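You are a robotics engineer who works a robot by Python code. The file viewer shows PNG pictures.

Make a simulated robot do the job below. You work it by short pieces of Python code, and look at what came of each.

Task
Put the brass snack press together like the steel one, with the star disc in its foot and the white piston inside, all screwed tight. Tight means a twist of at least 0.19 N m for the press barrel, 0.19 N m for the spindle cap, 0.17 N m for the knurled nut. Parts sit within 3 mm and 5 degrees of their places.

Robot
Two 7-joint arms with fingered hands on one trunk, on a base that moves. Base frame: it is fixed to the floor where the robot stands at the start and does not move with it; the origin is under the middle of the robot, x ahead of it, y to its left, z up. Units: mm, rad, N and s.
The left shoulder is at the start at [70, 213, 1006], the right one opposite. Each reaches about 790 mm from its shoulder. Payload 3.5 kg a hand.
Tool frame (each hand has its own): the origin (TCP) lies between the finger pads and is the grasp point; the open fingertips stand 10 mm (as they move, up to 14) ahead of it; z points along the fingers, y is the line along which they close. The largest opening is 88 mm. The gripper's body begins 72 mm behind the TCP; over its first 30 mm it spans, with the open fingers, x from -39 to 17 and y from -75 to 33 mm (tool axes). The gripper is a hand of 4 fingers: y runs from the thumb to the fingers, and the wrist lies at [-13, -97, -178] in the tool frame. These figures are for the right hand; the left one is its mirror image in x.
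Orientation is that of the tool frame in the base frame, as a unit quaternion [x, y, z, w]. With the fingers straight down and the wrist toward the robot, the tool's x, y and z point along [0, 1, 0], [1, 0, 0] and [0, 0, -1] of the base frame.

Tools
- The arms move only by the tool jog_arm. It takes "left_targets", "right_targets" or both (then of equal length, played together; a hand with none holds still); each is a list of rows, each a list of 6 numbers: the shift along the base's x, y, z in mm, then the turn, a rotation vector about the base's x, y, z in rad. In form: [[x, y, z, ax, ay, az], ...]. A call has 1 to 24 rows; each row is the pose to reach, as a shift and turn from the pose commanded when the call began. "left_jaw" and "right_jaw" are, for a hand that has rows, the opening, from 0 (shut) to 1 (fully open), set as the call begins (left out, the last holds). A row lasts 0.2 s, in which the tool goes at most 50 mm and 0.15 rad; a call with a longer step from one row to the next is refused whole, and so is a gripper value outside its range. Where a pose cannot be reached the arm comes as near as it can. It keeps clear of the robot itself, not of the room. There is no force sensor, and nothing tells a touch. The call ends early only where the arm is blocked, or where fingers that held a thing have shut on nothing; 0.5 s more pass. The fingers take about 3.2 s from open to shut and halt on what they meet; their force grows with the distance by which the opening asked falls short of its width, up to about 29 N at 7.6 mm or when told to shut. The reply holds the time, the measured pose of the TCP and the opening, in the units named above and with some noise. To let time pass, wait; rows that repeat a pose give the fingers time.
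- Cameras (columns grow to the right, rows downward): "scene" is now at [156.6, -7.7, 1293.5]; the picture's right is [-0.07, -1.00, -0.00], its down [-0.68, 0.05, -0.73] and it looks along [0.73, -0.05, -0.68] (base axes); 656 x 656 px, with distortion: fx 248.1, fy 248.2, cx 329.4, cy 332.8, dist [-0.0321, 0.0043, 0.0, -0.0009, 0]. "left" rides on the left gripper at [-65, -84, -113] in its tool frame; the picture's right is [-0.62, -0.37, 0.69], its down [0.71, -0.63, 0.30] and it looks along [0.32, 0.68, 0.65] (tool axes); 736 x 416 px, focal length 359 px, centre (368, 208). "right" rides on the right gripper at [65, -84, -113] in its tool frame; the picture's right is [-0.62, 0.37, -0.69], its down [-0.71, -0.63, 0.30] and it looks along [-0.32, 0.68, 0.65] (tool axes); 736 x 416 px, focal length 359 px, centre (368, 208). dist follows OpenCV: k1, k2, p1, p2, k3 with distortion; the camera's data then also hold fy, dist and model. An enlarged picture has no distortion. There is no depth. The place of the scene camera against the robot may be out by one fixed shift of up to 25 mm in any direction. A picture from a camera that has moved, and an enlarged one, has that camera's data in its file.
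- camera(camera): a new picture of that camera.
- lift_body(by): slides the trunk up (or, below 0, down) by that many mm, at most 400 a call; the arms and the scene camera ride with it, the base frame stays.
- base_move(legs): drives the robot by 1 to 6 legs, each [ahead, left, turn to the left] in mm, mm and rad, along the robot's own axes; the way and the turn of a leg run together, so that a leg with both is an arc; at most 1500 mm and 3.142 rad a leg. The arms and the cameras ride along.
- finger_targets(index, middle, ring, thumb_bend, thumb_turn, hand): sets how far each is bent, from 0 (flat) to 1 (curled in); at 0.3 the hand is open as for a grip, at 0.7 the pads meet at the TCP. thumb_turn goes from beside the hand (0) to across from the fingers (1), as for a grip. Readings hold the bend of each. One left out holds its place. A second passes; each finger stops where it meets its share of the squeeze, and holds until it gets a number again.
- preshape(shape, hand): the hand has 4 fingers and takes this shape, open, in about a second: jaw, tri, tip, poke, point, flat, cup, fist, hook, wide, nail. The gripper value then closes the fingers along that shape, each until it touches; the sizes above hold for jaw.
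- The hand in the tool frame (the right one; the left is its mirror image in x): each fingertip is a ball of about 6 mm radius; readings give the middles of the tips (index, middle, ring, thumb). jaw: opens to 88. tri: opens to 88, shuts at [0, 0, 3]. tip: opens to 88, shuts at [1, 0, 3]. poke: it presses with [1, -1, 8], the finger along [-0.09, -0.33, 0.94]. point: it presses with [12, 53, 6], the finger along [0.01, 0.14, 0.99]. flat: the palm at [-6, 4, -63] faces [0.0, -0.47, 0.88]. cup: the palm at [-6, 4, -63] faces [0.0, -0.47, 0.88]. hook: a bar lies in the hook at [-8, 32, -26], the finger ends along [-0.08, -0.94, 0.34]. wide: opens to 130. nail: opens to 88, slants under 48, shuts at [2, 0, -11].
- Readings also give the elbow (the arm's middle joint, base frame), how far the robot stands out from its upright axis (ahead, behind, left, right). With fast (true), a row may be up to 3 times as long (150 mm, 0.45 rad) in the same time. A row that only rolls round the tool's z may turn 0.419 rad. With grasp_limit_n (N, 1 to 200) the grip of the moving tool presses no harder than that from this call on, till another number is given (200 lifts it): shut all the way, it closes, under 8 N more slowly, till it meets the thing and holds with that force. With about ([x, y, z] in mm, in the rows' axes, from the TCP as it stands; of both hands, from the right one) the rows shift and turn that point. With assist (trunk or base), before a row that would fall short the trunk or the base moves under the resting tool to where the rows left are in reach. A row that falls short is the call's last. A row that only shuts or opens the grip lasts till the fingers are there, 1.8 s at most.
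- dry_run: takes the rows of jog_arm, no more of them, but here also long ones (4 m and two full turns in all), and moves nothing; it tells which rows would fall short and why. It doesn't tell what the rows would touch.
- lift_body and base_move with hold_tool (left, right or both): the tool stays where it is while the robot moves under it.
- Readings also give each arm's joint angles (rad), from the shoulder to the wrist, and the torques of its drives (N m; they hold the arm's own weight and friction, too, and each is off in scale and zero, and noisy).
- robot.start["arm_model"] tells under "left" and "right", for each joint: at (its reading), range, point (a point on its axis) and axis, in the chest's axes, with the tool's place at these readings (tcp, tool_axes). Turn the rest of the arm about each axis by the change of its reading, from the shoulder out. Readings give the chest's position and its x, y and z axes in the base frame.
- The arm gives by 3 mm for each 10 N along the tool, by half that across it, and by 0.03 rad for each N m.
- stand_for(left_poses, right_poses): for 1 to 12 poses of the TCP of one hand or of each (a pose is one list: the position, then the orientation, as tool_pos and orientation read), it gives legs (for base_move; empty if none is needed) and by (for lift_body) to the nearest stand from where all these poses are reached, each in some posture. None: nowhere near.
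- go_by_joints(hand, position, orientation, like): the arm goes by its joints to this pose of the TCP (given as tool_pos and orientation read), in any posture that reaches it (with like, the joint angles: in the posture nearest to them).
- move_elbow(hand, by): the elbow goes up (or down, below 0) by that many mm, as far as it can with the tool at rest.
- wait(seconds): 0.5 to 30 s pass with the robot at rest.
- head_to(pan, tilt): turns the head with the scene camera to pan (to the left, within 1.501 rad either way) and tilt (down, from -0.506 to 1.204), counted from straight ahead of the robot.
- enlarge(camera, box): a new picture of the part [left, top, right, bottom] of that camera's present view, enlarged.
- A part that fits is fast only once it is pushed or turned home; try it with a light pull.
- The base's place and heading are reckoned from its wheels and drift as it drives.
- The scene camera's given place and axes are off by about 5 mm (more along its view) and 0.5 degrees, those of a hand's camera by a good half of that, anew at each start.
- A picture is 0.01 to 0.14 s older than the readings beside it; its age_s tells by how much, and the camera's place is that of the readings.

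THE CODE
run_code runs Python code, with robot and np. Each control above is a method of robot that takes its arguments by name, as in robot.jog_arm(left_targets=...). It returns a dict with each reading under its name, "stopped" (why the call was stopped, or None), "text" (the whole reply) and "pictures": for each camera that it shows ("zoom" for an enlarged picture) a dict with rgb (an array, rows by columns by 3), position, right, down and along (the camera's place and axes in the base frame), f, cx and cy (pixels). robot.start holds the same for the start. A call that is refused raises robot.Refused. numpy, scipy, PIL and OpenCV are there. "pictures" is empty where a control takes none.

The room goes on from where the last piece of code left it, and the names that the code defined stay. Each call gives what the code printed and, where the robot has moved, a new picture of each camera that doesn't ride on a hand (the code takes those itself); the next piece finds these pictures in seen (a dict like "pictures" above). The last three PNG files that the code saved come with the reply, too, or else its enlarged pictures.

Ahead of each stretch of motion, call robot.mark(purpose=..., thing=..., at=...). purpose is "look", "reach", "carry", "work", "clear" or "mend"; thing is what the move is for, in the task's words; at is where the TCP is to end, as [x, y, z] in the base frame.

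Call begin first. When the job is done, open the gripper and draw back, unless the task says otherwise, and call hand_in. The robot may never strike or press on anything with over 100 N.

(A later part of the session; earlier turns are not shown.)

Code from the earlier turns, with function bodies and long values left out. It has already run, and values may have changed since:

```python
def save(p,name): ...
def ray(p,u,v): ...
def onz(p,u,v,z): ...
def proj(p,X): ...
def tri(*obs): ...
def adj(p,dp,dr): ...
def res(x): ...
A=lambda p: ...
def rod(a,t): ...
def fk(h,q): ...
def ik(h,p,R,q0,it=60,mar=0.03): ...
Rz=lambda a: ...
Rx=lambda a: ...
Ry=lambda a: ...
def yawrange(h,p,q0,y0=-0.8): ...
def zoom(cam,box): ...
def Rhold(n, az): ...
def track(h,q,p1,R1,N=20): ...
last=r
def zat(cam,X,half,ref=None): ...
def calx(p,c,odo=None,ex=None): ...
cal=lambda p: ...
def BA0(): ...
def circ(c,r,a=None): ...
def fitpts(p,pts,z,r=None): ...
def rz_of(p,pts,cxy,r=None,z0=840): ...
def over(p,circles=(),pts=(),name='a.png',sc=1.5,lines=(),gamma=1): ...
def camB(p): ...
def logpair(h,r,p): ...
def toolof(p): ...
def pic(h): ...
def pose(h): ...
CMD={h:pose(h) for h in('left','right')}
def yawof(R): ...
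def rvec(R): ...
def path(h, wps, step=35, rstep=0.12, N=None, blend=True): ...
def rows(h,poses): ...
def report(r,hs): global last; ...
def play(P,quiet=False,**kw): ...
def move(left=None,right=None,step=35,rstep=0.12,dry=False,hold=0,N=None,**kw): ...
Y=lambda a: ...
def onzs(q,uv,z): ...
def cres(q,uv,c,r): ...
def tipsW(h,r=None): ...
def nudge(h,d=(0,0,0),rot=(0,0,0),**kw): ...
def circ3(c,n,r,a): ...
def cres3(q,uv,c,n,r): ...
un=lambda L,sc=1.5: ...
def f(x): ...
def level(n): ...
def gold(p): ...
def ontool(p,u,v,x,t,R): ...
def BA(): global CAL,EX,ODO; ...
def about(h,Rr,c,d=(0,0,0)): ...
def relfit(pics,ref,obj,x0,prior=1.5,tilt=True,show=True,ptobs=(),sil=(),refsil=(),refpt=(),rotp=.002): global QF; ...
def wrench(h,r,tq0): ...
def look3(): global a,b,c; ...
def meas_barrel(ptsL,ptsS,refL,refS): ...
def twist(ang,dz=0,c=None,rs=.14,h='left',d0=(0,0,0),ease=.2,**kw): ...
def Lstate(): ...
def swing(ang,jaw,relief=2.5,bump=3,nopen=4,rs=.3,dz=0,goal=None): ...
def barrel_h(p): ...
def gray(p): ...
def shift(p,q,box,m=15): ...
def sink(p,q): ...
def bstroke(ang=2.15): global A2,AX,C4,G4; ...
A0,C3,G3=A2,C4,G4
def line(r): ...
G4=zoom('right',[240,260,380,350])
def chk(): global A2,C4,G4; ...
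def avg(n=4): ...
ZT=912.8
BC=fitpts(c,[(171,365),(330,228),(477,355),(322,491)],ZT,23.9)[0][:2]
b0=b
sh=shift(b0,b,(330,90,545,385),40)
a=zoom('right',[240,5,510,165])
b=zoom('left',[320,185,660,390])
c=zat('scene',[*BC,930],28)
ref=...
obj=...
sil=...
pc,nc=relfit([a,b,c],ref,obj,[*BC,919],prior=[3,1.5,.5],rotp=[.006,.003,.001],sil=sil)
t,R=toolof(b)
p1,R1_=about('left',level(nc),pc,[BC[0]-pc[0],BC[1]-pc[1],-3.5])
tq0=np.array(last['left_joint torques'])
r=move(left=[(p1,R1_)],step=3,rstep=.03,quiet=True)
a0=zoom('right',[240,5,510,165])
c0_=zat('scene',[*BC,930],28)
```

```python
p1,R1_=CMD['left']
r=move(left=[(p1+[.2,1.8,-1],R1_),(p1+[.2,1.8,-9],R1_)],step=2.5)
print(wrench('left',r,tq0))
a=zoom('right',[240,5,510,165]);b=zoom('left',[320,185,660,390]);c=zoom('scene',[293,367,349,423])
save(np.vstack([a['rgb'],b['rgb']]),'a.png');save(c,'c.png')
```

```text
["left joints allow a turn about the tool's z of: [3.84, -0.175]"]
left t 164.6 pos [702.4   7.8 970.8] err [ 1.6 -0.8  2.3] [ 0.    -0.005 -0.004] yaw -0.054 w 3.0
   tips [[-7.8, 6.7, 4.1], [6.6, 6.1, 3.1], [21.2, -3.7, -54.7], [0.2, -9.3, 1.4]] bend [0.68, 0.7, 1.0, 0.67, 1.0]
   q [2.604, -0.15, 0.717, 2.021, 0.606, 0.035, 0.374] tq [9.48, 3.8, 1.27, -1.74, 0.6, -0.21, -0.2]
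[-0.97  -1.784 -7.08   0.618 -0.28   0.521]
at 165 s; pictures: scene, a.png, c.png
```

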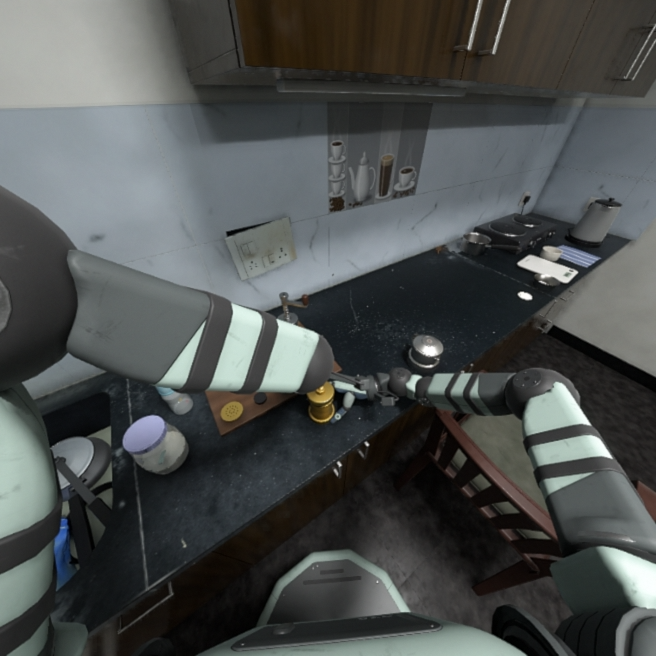

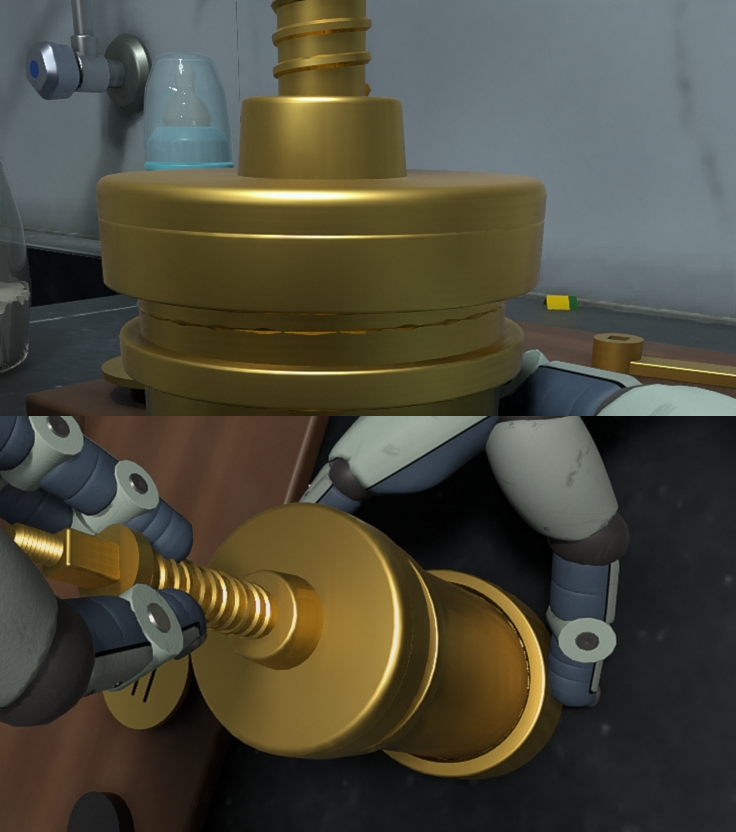

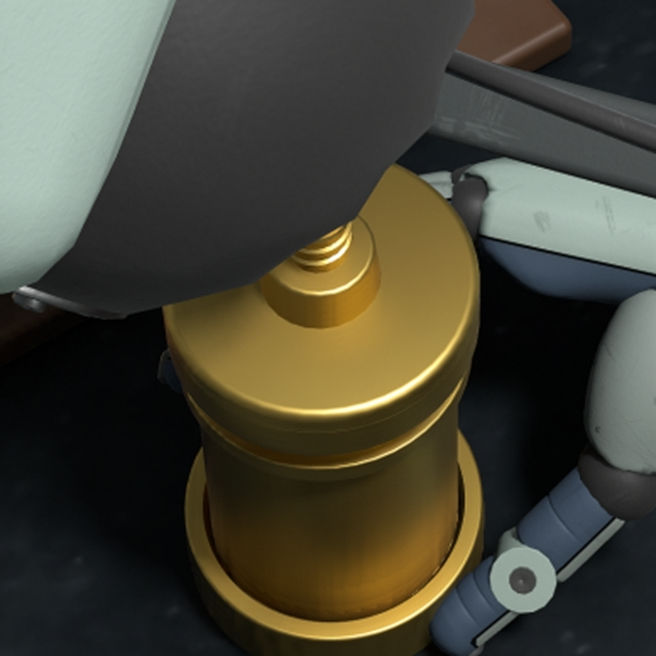

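```python
robot.mark(purpose='work',thing='spindle cap',at=[BC[0],BC[1],968])
OFF=np.array([0,1.,0])
def centre_d0(off):
    d=np.r_[BC,0]-CMD['left'][1]@off-CMD['left'][0];d[2]=0;return d
p0,R0=CMD['left']
print(robot.dry_run(left_targets=[[0,0,0,0,0,-a_] for a_ in np.linspace(.25,3.55,14)])['text'])
K0=a
r=twist(-3.5,-1.1,BC,d0=centre_d0(OFF),rs=.148,ease=.01)
def capchk():
    global K0,a,b,c
    a=zoom('right',[240,5,510,165]);b=zoom('left',[280,185,660,400]);c=zoom('scene',[283,347,359,423])
    print('cap',shift(K0,a,(225,85,420,135)),'collar',shift(K0,a,(110,365,535,398)))
    save(np.vstack([K0['rgb'],a['rgb']]),'a.png');save(b,'b.png');save(c,'c.png');K0=a
capchk()
```

```text
every row is in reach
left fingertips at the last pose, as now bent (base frame): [[699.0, 19.0, 966.0], [693.0, 6.0, 967.0], [697.0, -11.0, 1025.0], [710.0, 5.0, 967.0]]
["left joints allow a turn about the tool's z of: [0.349, -4.189]"]
left t 169.8 pos [702.6   6.  969.8] err [ 0.1 -0.1  2.4] [ 0.006 -0.002  0.   ] yaw 2.733 w 5.1
   tips [[-8.0, 6.0, 3.4], [7.6, 6.1, 2.1], [21.2, -3.7, -54.7], [1.2, -8.5, 1.3]] bend [0.69, 0.7, 1.0, 0.66, 1.0]
   q [1.92, -0.272, 0.45, 0.703, -0.613, -2.002, -2.37] tq [16.92, 2.28, 1.68, -3.58, -0.06, 0.12, -0.19]
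cap [1.82 8.37 0.96] collar [1.54 0.39 0.97]
at 170 s; pictures: scene, a.png, b.png, c.png
```

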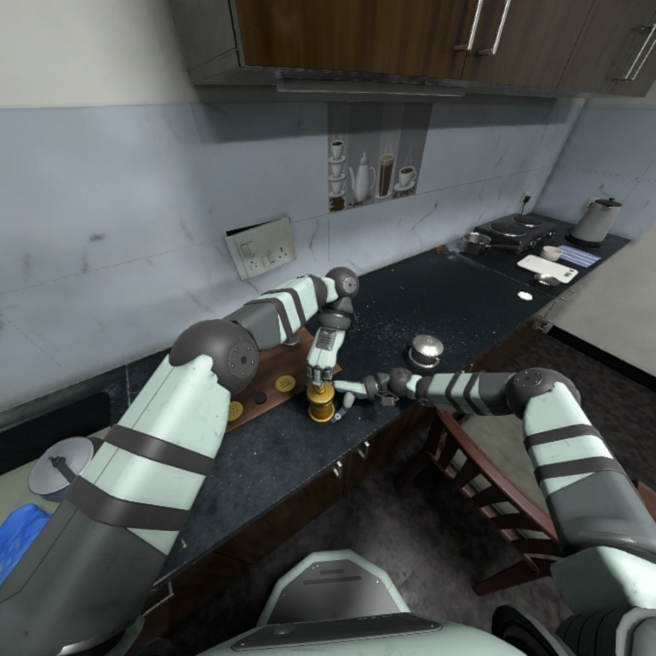

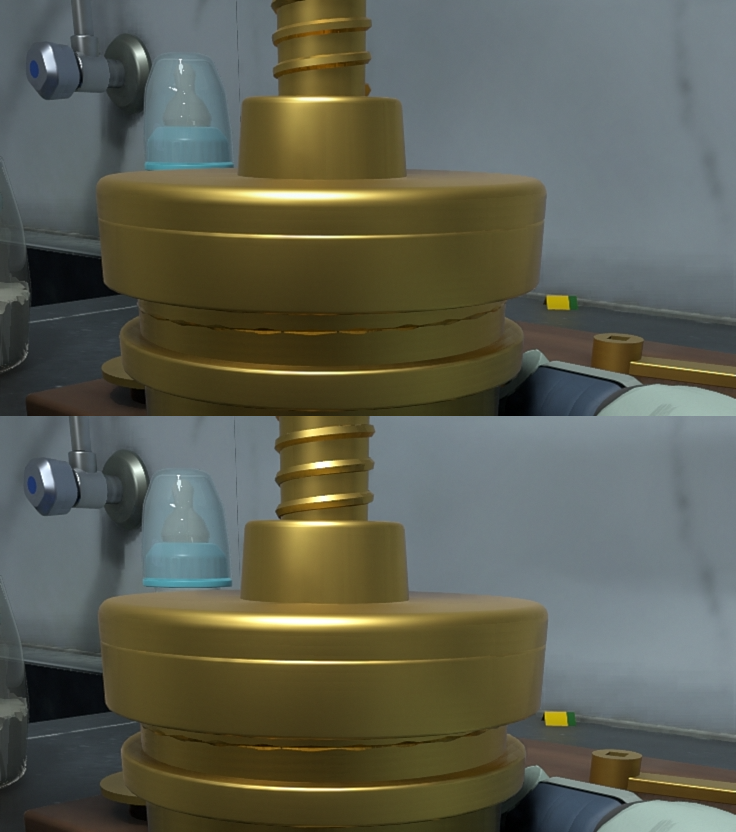

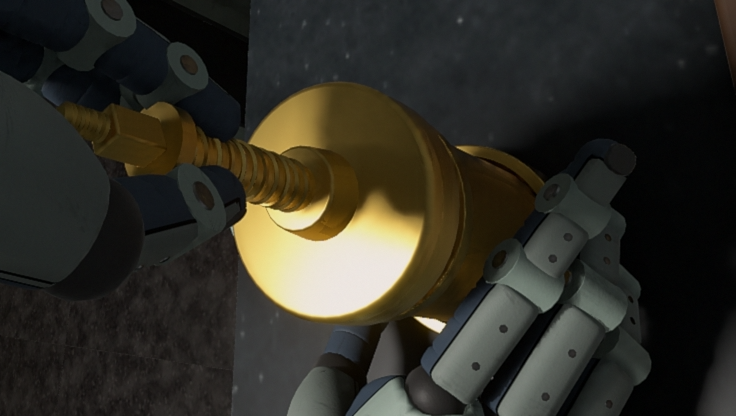

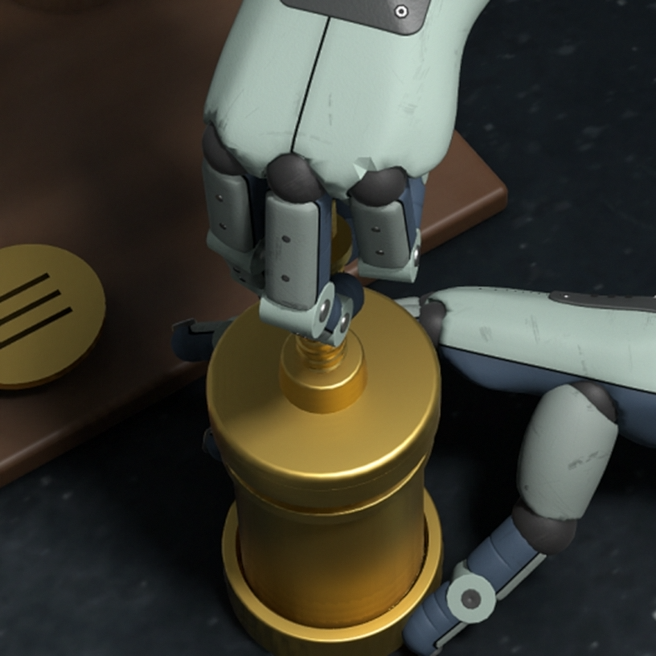

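```python
def roll(y0,y1,z0,z1,xy,off=(0,0,0),rs=.36,pre=0,quiet=True,**kw):
    for rs_ in(rs,.145):
        N=int(np.ceil(abs(y1-y0)*1.15/rs_));at=lambda f:(np.r_[xy,z0+(z1-z0)*f]-Y(y0+(y1-y0)*f)@np.array(off,float),Y(y0+(y1-y0)*f))
        P=[at(0)]*pre+[at(t-.15*np.sin(2*np.pi*t)/(2*np.pi)) for t in np.arange(1,N+1)/N]
        try:return play({'left':P},quiet=quiet,**kw)
        except robot.Refused as e:print('refused',e)
    raise RuntimeError
zc=CMD['left'][0][2];print(zc)
def capstroke():
    global zc
    r=nudge('left',left_jaw=.3,quiet=True)
    r=roll(-3.55,-.05,zc+1,zc+1,BC,(0,.5,0),pre=1 if abs(CMD['left'][1][2,2]+1)>1e-6 else 0,rs=.4)
    r=nudge('left',left_jaw=0,quiet=True);print('w',r['left_grip_width'],r['time'])
    r=roll(-.05,-3.55,zc+.5,zc-1.1,BC,(0,.5,0),rs=.28,quiet=False);zc-=1.1
    capchk()
capstroke()
```

```text
967.4362125516664
w 7.3 178.3
["left joints allow a turn about the tool's z of: [0.349, -4.014]"]
left t 181.7 pos [703.1   8.4 967.7] err [1.1 2.2 1.3] [ 0.002  0.005 -0.   ] yaw 2.733 w 6.4
   tips [[-8.2, 6.4, 2.7], [8.1, 8.7, 2.4], [20.5, -3.3, -55.1], [0.8, -8.8, 1.4]] bend [0.7, 0.68, 1.0, 0.66, 1.0]
   q [1.962, -0.274, 0.403, 0.768, -0.667, -1.929, -2.344] tq [15.68, 0.9, 2.08, -3.59, -0.08, 0.04, -0.27]
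cap [-0.09  6.2   0.93] collar [-3.13 -1.72  0.97]
at 182 s; pictures: scene, a.png, b.png, c.png
```

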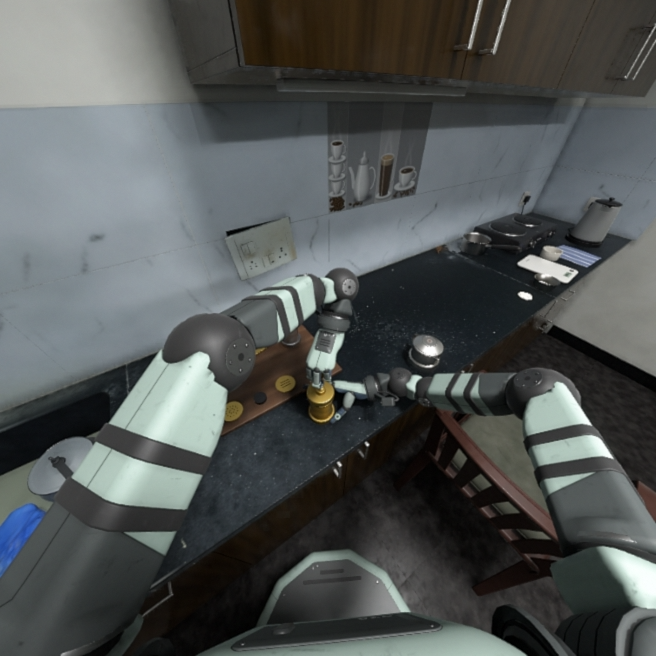

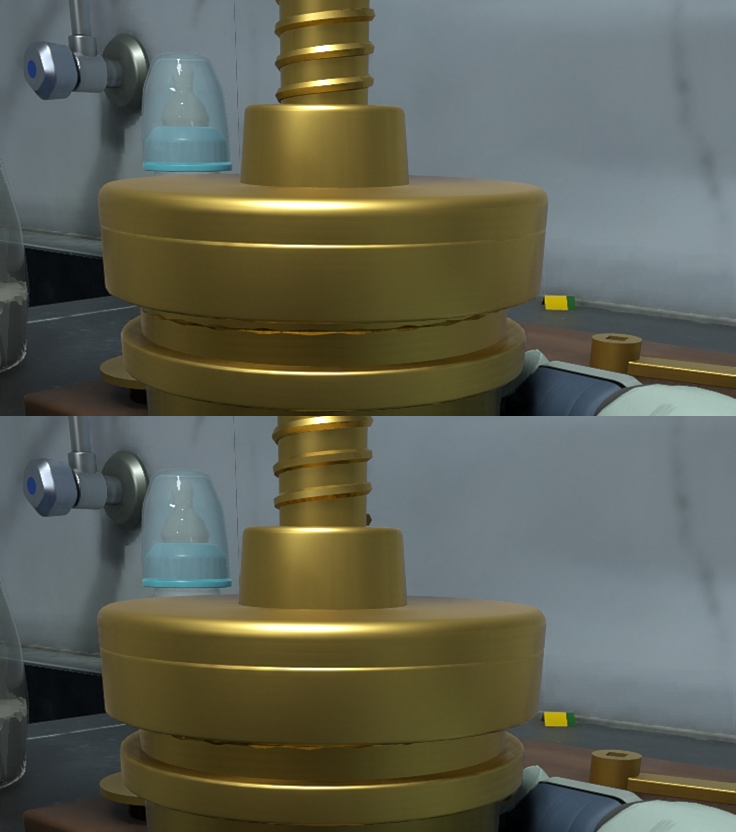

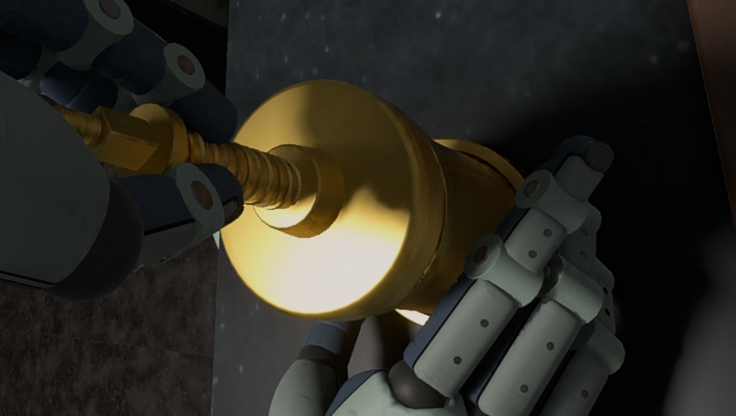

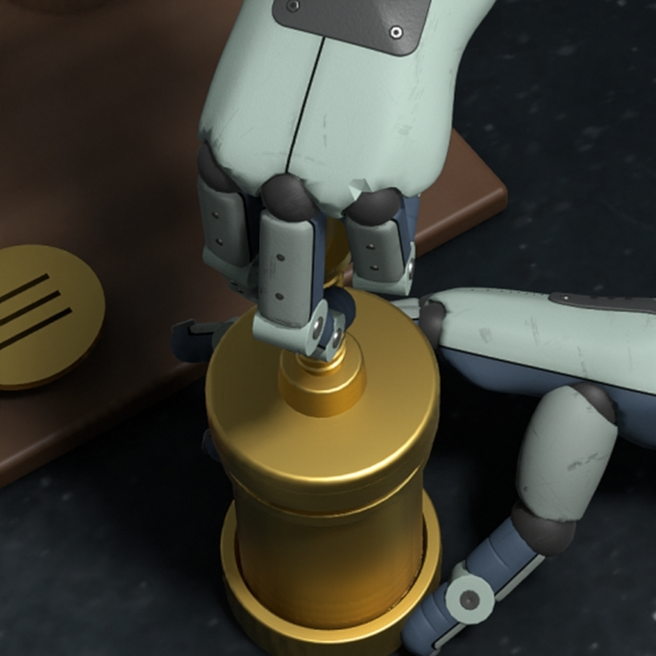

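```python
for i in range(2):
    Kp=K0;capstroke()
    d=shift(Kp,K0,(225,85,420,150))[1]-shift(Kp,K0,(110,365,535,398))[1];print('sank',d)
    if d<5:break
```

```text
w 2.9 188.3
["left joints allow a turn about the tool's z of: [0.349, -4.014]"]
left t 191.8 pos [703.8   7.6 965.5] err [1.8 1.3 0.2] [ 0.004  0.007 -0.006] yaw 2.727 w 2.9
   tips [[-8.5, 5.5, 4.3], [7.5, 9.4, 3.1], [20.6, -3.1, -55.1], [-0.4, -7.8, 2.9]] bend [0.69, 0.68, 1.0, 0.68, 1.0]
   q [1.957, -0.279, 0.398, 0.761, -0.66, -1.932, -2.356] tq [15.84, 0.98, 2.28, -3.79, 0.1, -0.04, -0.19]
cap [0.73 9.03 0.72] collar [ 0.52 -0.29  0.98]
sank 9.299999999999999
w 2.2 199.2
["left joints allow a turn about the tool's z of: [0.349, -4.014]"]
left t 202.7 pos [703.7   7.8 963.9] err [ 1.7  1.5 -0.3] [ 0.001  0.    -0.004] yaw 2.73 w 1.7
   tips [[-8.6, 6.4, 3.3], [8.2, 7.8, 2.7], [21.0, -3.9, -55.6], [-1.2, -8.1, 3.9]] bend [0.69, 0.68, 1.0, 0.7, 1.0]
   q [1.96, -0.279, 0.393, 0.77, -0.67, -1.916, -2.347] tq [15.66, 1.06, 2.02, -3.82, 0.11, -0.08, -0.18]
cap [0.18 8.02 0.7 ] collar [ 0.51 -0.32  0.96]
sank 8.34
at 203 s; pictures: scene, a.png, b.png, c.png
```

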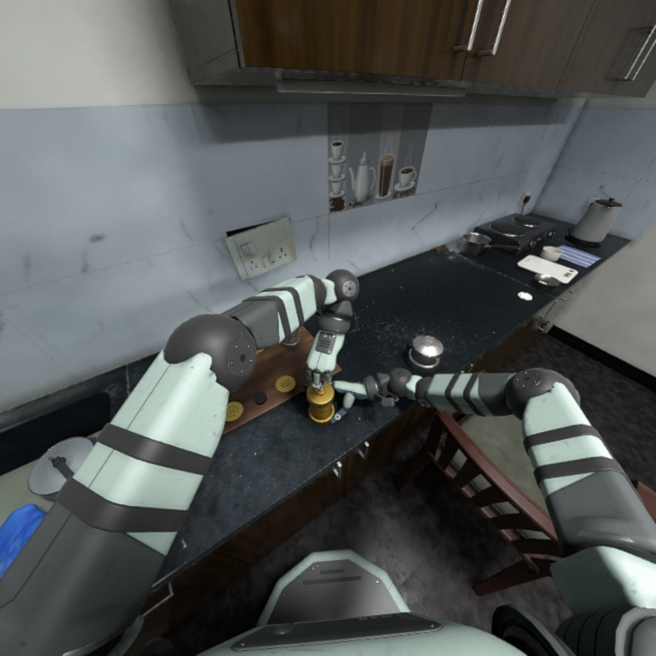

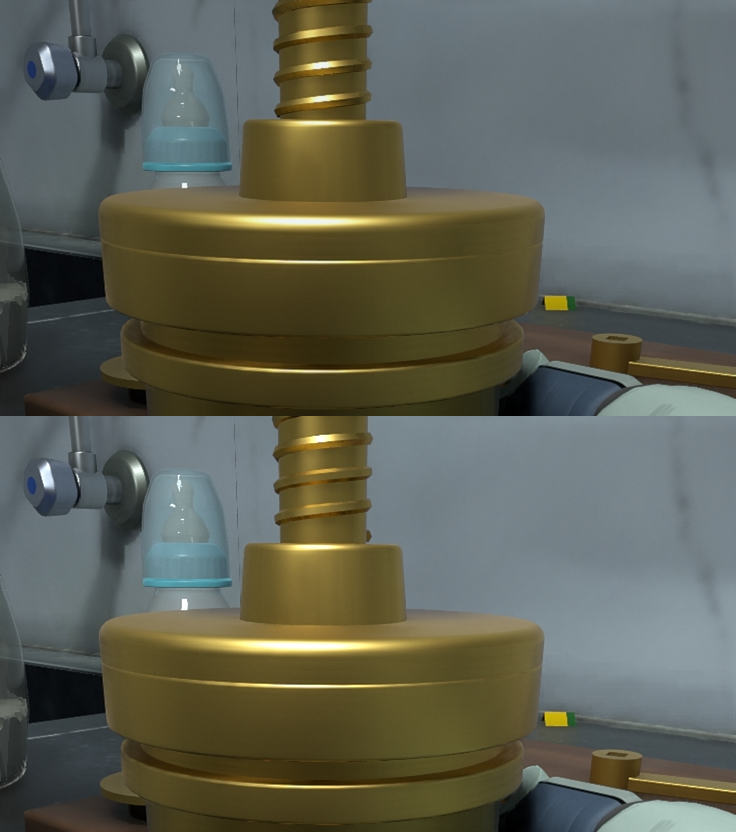

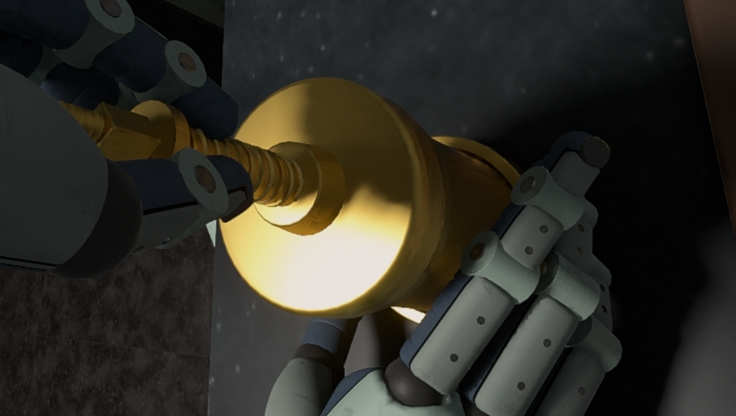

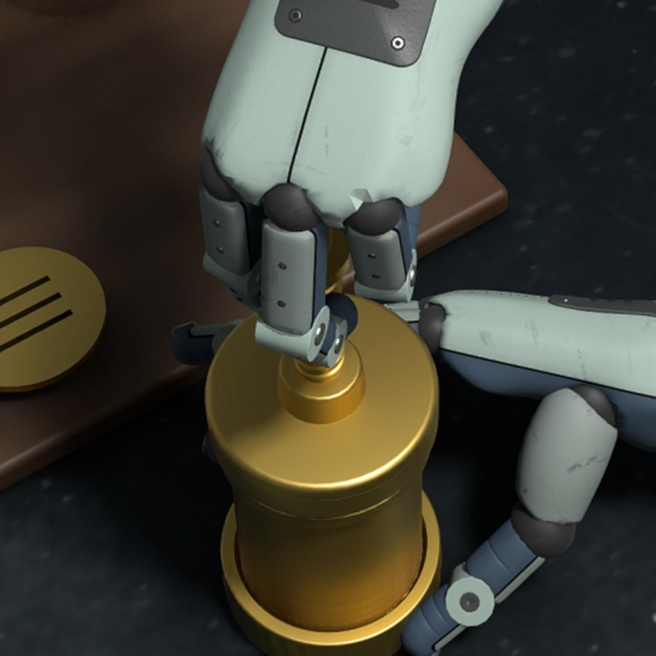

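```python
Kp=K0;capstroke()
print('sank',shift(Kp,K0,(225,115,420,160)),shift(Kp,K0,(110,375,535,398)))
```

```text
w 3.2 209.4
["left joints allow a turn about the tool's z of: [0.349, -4.014]"]
left t 212.9 pos [702.6   5.9 965.3] err [ 0.6 -0.4  2.3] [ 0.005  0.005 -0.004] yaw 2.73 w 2.2
   tips [[-8.3, 10.1, 3.7], [7.3, 1.6, 2.2], [21.2, -4.2, -55.3], [0.7, -6.2, 2.0]] bend [0.65, 0.71, 1.0, 0.69, 1.0]
   q [1.96, -0.281, 0.389, 0.773, -0.663, -1.916, -2.354] tq [15.67, 2.87, 0.38, -3.53, 0.15, -0.71, -0.15]
cap [-4.32  2.65  0.68] collar [-7.36 -7.04  0.92]
sank [-4.06  2.98  0.86] [-1.36 -0.25  0.86]
at 213 s; pictures: scene, a.png, b.png, c.png
```

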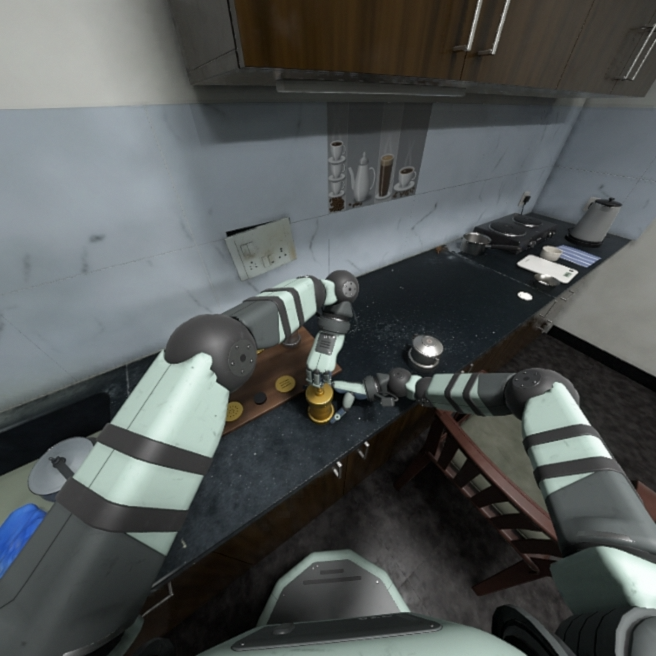

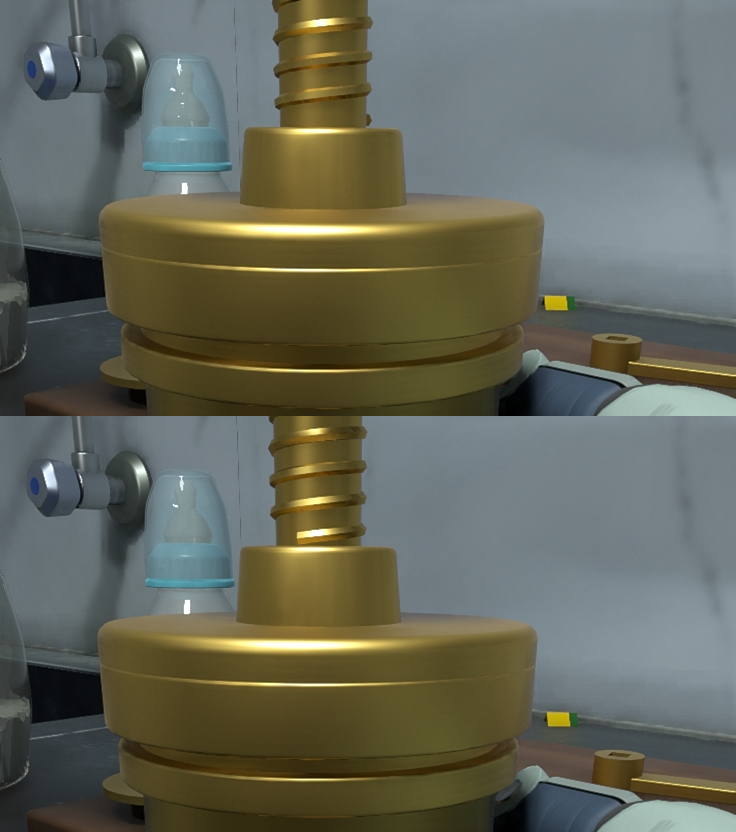

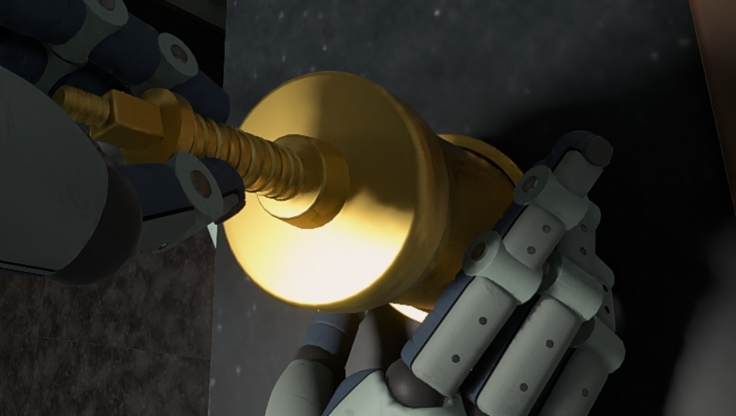

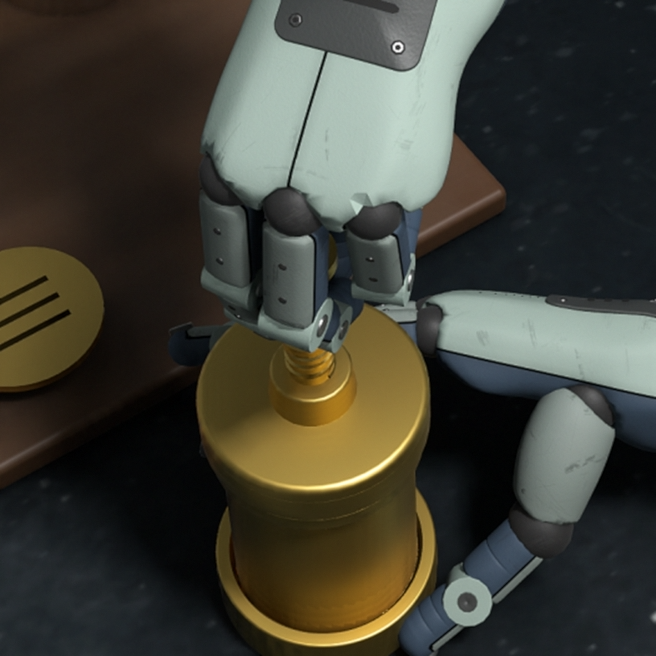

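```python
def YT(y,th=.42):return Y(y)@Ry(-th)
print(YT(-1.6).T@[0,0,1])
if (YT(-1.6).T@[0,0,1])[0]>0:
    def YT(y,th=.42):return Y(y)@Ry(th)
print(YT(-1.6).T@[0,0,1])
def rimpose(y,z,xy=None):return (np.r_[BC if xy is None else xy,z]-YT(y)@[0,-.4,3],YT(y))
r=nudge('left',(0,0,1),left_jaw=.88,hold=3,quiet=True)
c=zoom('scene',[293,367,349,423]);save(c,'b.png')
move(left=[([*BC,964],Y(-2.6)),([*BC,962],Y(-1.8)),rimpose(-1.6,938),rimpose(-1.6,907.5),rimpose(-2.2,907.5)],dry=True,N=24)
```

```text
[-0.408  0.    -0.913]
[-0.408  0.    -0.913]
24 every row is in reach
left fingertips at the last pose, as now bent (base frame): [[671.0, -25.0, 911.0], [682.0, -31.0, 906.0], [737.0, -12.0, 945.0], [727.0, 42.0, 908.0]]
at 215 s; pictures: scene, b.png
```

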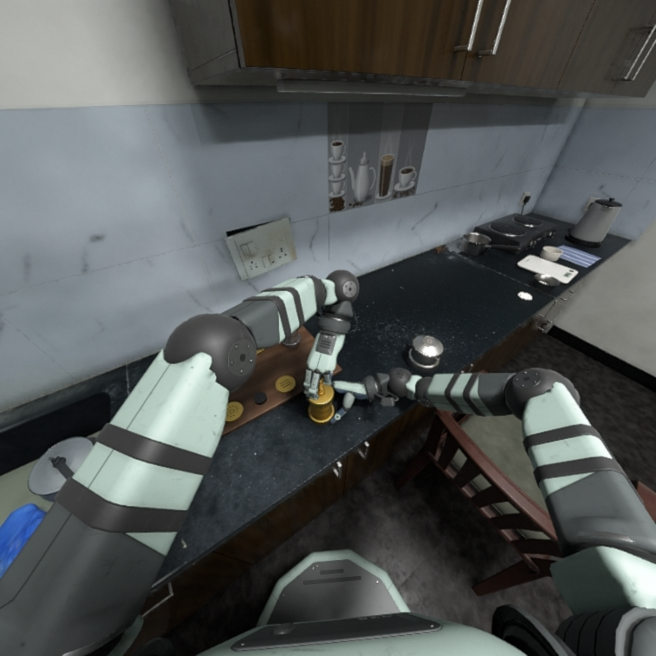

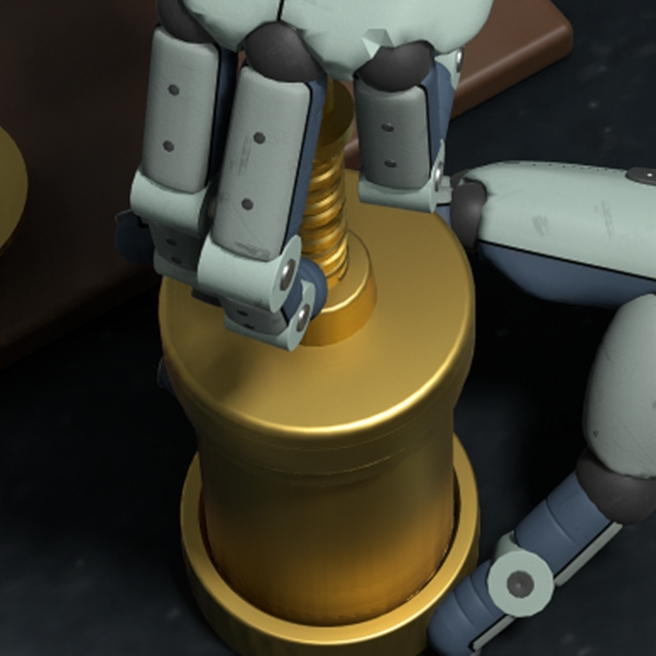

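```python
f_=fitpts(c,[(199,528),(330,626),(463,518),(250,600),(410,599)],838,28.25);print(f_);BC=f_[0][:2]
r=move(left=[([*BC,964],Y(-2.6)),([*BC,962],Y(-1.85)),rimpose(-1.6,940),rimpose(-1.6,922)],step=14,rstep=.135)
a=zoom('right',[220,0,540,190]);b=zoom('left',[100,60,660,400]);c=zoom('scene',[280,340,364,424])
save(np.vstack([a['rgb'],b['rgb']]),'a.png');save(c,'c.png')
```

```text
(array([700.9  ,   7.302,  20.   ]), np.float64(0.8))
["left joints allow a turn about the tool's z of: [0.349, -2.094]"]
left t 219.9 pos [701.9   6.2 926.8] err [-0.2 -0.7  2.1] [-0.     0.005  0.002] yaw -1.598 w 77.9
   tips [[-6.9, 45.5, 2.9], [7.2, 44.8, 2.7], [20.4, -5.7, -47.2], [0.3, -45.0, 2.3]] bend [0.35, 0.35, 0.95, 0.34, 0.98]
   q [1.974, 0.19, 0.681, 1.271, -0.054, -1.079, -1.175] tq [17.13, -0.1, 4.25, -2.6, -0.39, -0.17, -0.14]
at 220 s; pictures: scene, a.png, c.png
```

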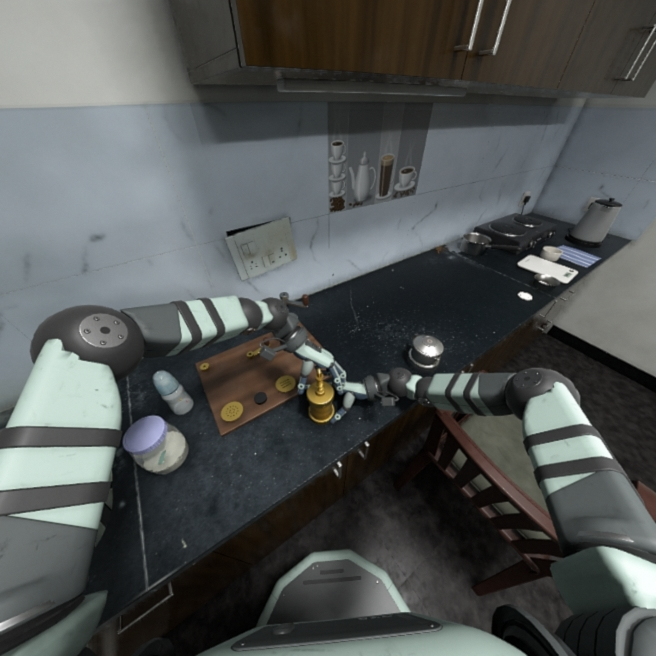

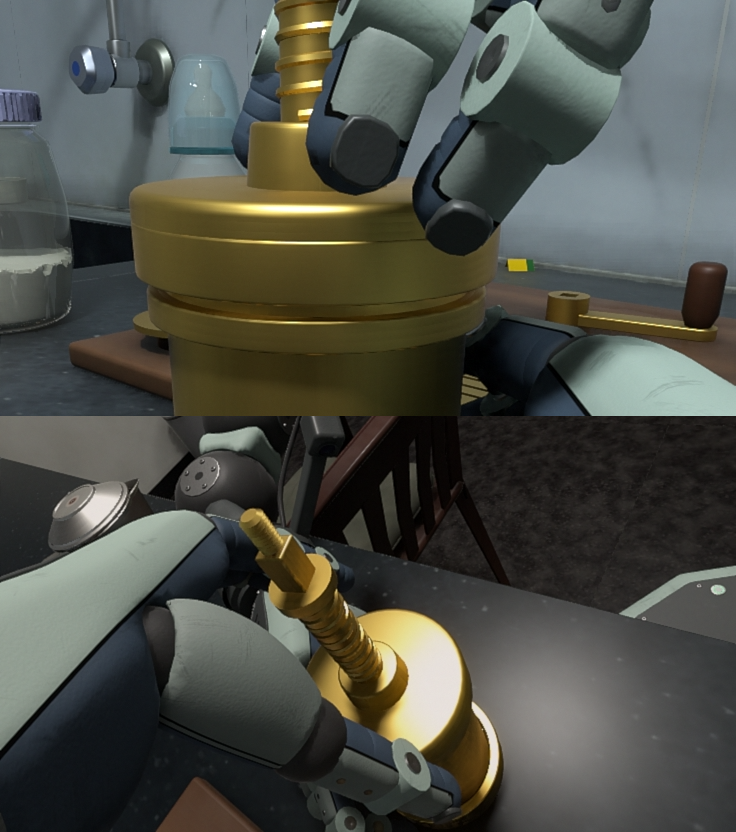

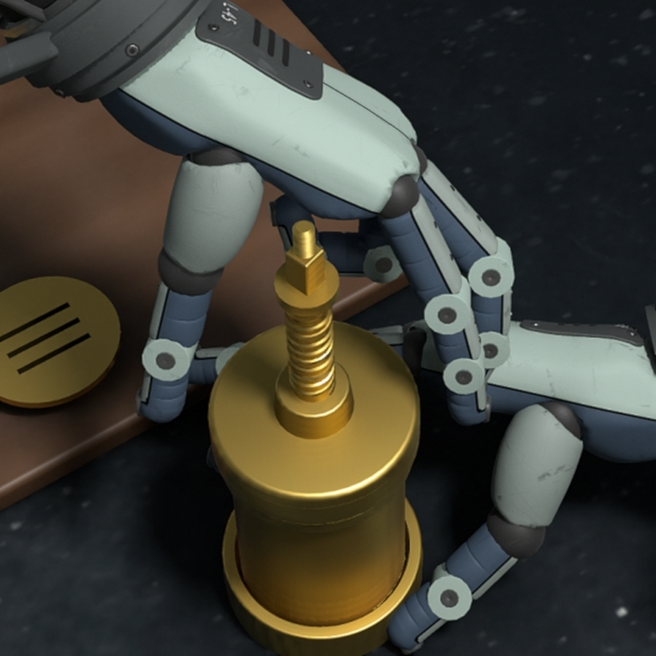

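```python
r=move(left=[rimpose(-1.6,907.2)],step=8,left_jaw=.8,quiet=True)
TL0=np.mean([r['left_joint torques'],robot.wait(seconds=.5)['left_joint torques']],0)
r=nudge('left',left_jaw=0,grasp_limit_n=24)
print(tipsW('left'),wrench('left',r,TL0))
def rimlook():
    global a,c,G4,G3,a_,c_
    a_,c_,G3=a,c,G4
    a=zoom('right',[220,0,540,190]);c=zoom('scene',[293,360,349,416]);G4=zoom('right',[240,260,380,350])
    save(np.vstack([a_['rgb'],a['rgb']]),'a.png');save(np.hstack([c_['rgb'],c['rgb']]),'c.png');save(np.vstack([G3['rgb'],G4['rgb']]),'b.png')
rimlook()
```

```text
["left joints allow a turn about the tool's z of: [0.349, -2.094]"]
left t 223.1 pos [702.9   5.7 911.3] err [ 0.8 -1.1  1.4] [0.001 0.004 0.004] yaw -1.596 w 52.8
   tips [[-7.8, 32.5, 2.8], [7.0, 33.5, 2.8], [20.6, -5.7, -50.2], [0.4, -34.2, 3.0]] bend [0.45, 0.45, 0.98, 0.48, 0.99]
   q [1.944, 0.18, 0.665, 1.258, -0.063, -1.063, -1.189] tq [17.48, -0.68, 4.76, -1.89, -0.68, -0.14, -0.1]
[[693.797 -26.539 911.937]
 [707.257 -27.872 905.847]
 [742.431  10.411 948.6  ]
 [702.866  39.958 908.45 ]] [-0.995 -2.636  0.982  0.375 -0.16  -0.041]
at 223 s; pictures: scene, a.png, c.png, b.png
```

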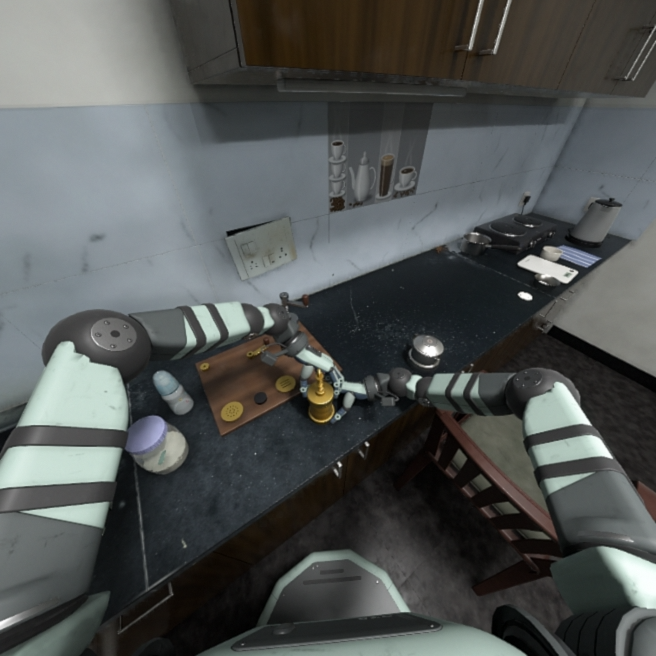

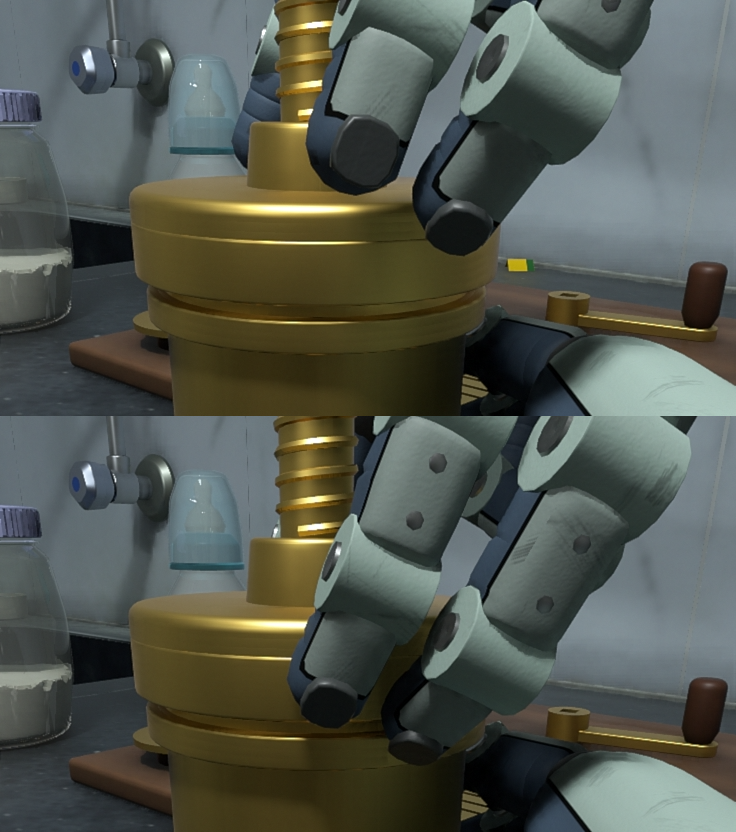

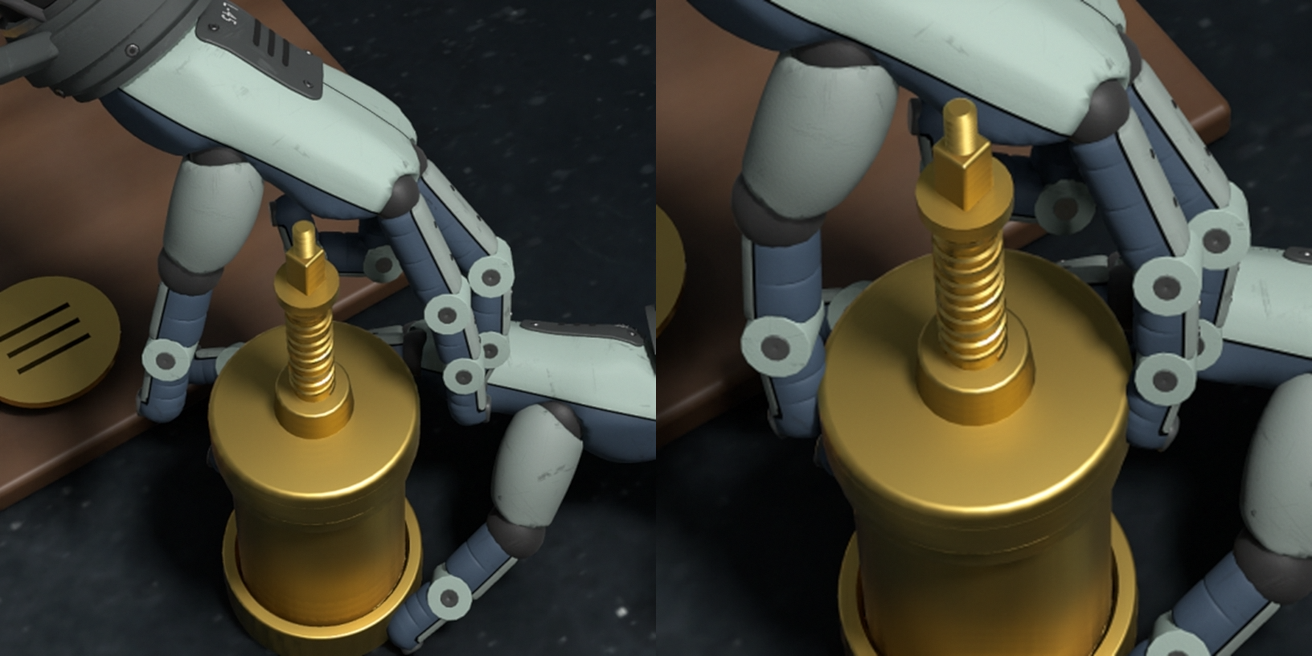

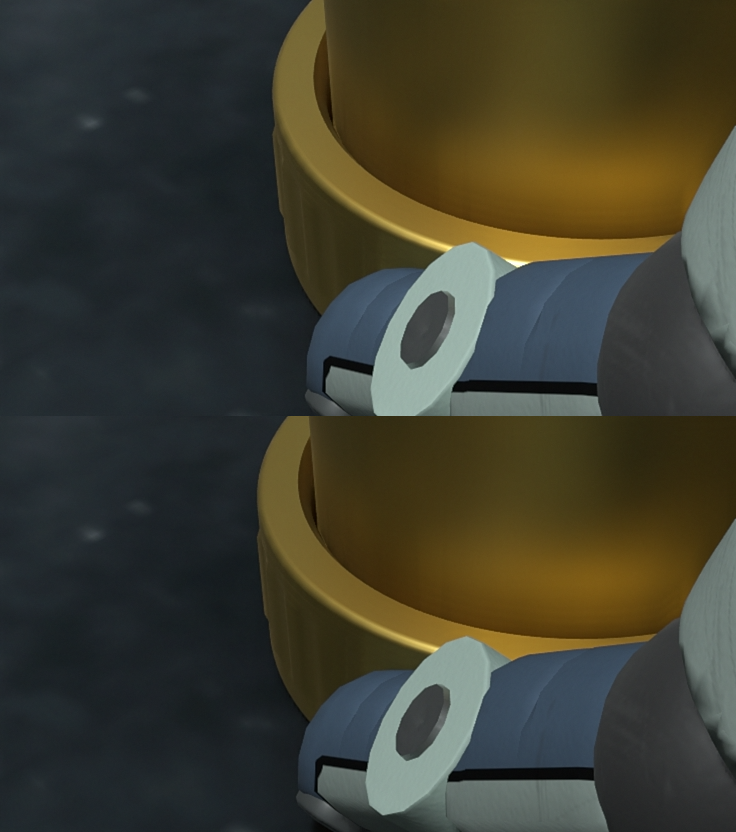

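```python
r=twist(-.15,-2,BC,quiet=True,ease=0,rs=.05,d0=(0,0,-2.5));line(r);print(wrench('left',r,TL0))
rimlook()
r=twist(-.15,0,BC,quiet=True,ease=0,rs=.05);line(r);print(wrench('left',r,TL0))
rimlook()
```

```text
yaw -1.75 L tq [14.29, -1.31, 2.52, -1.26, -0.18, 0.15, -0.31] x [-7.8  7.  -2. ] w 49.6 | R [-27.7  37.8   0.4] [ -1.3 -26.9   2.5] [-0.6, 0.15, -0.2]
[ 1.647 -2.706 -7.051  0.438  0.329 -0.48 ]
yaw -1.9 L tq [15.2, -0.79, 3.21, -1.77, -0.3, 0.19, -0.31] x [-7.8  7.  -2. ] w 49.8 | R [-27.7  37.8   0.4] [ -1.3 -26.9   2.5] [-0.62, -0.04, -0.24]
[ 2.498 -2.577 -5.088  0.493  0.296 -0.502]
at 225 s; pictures: scene, a.png, c.png, b.png
```

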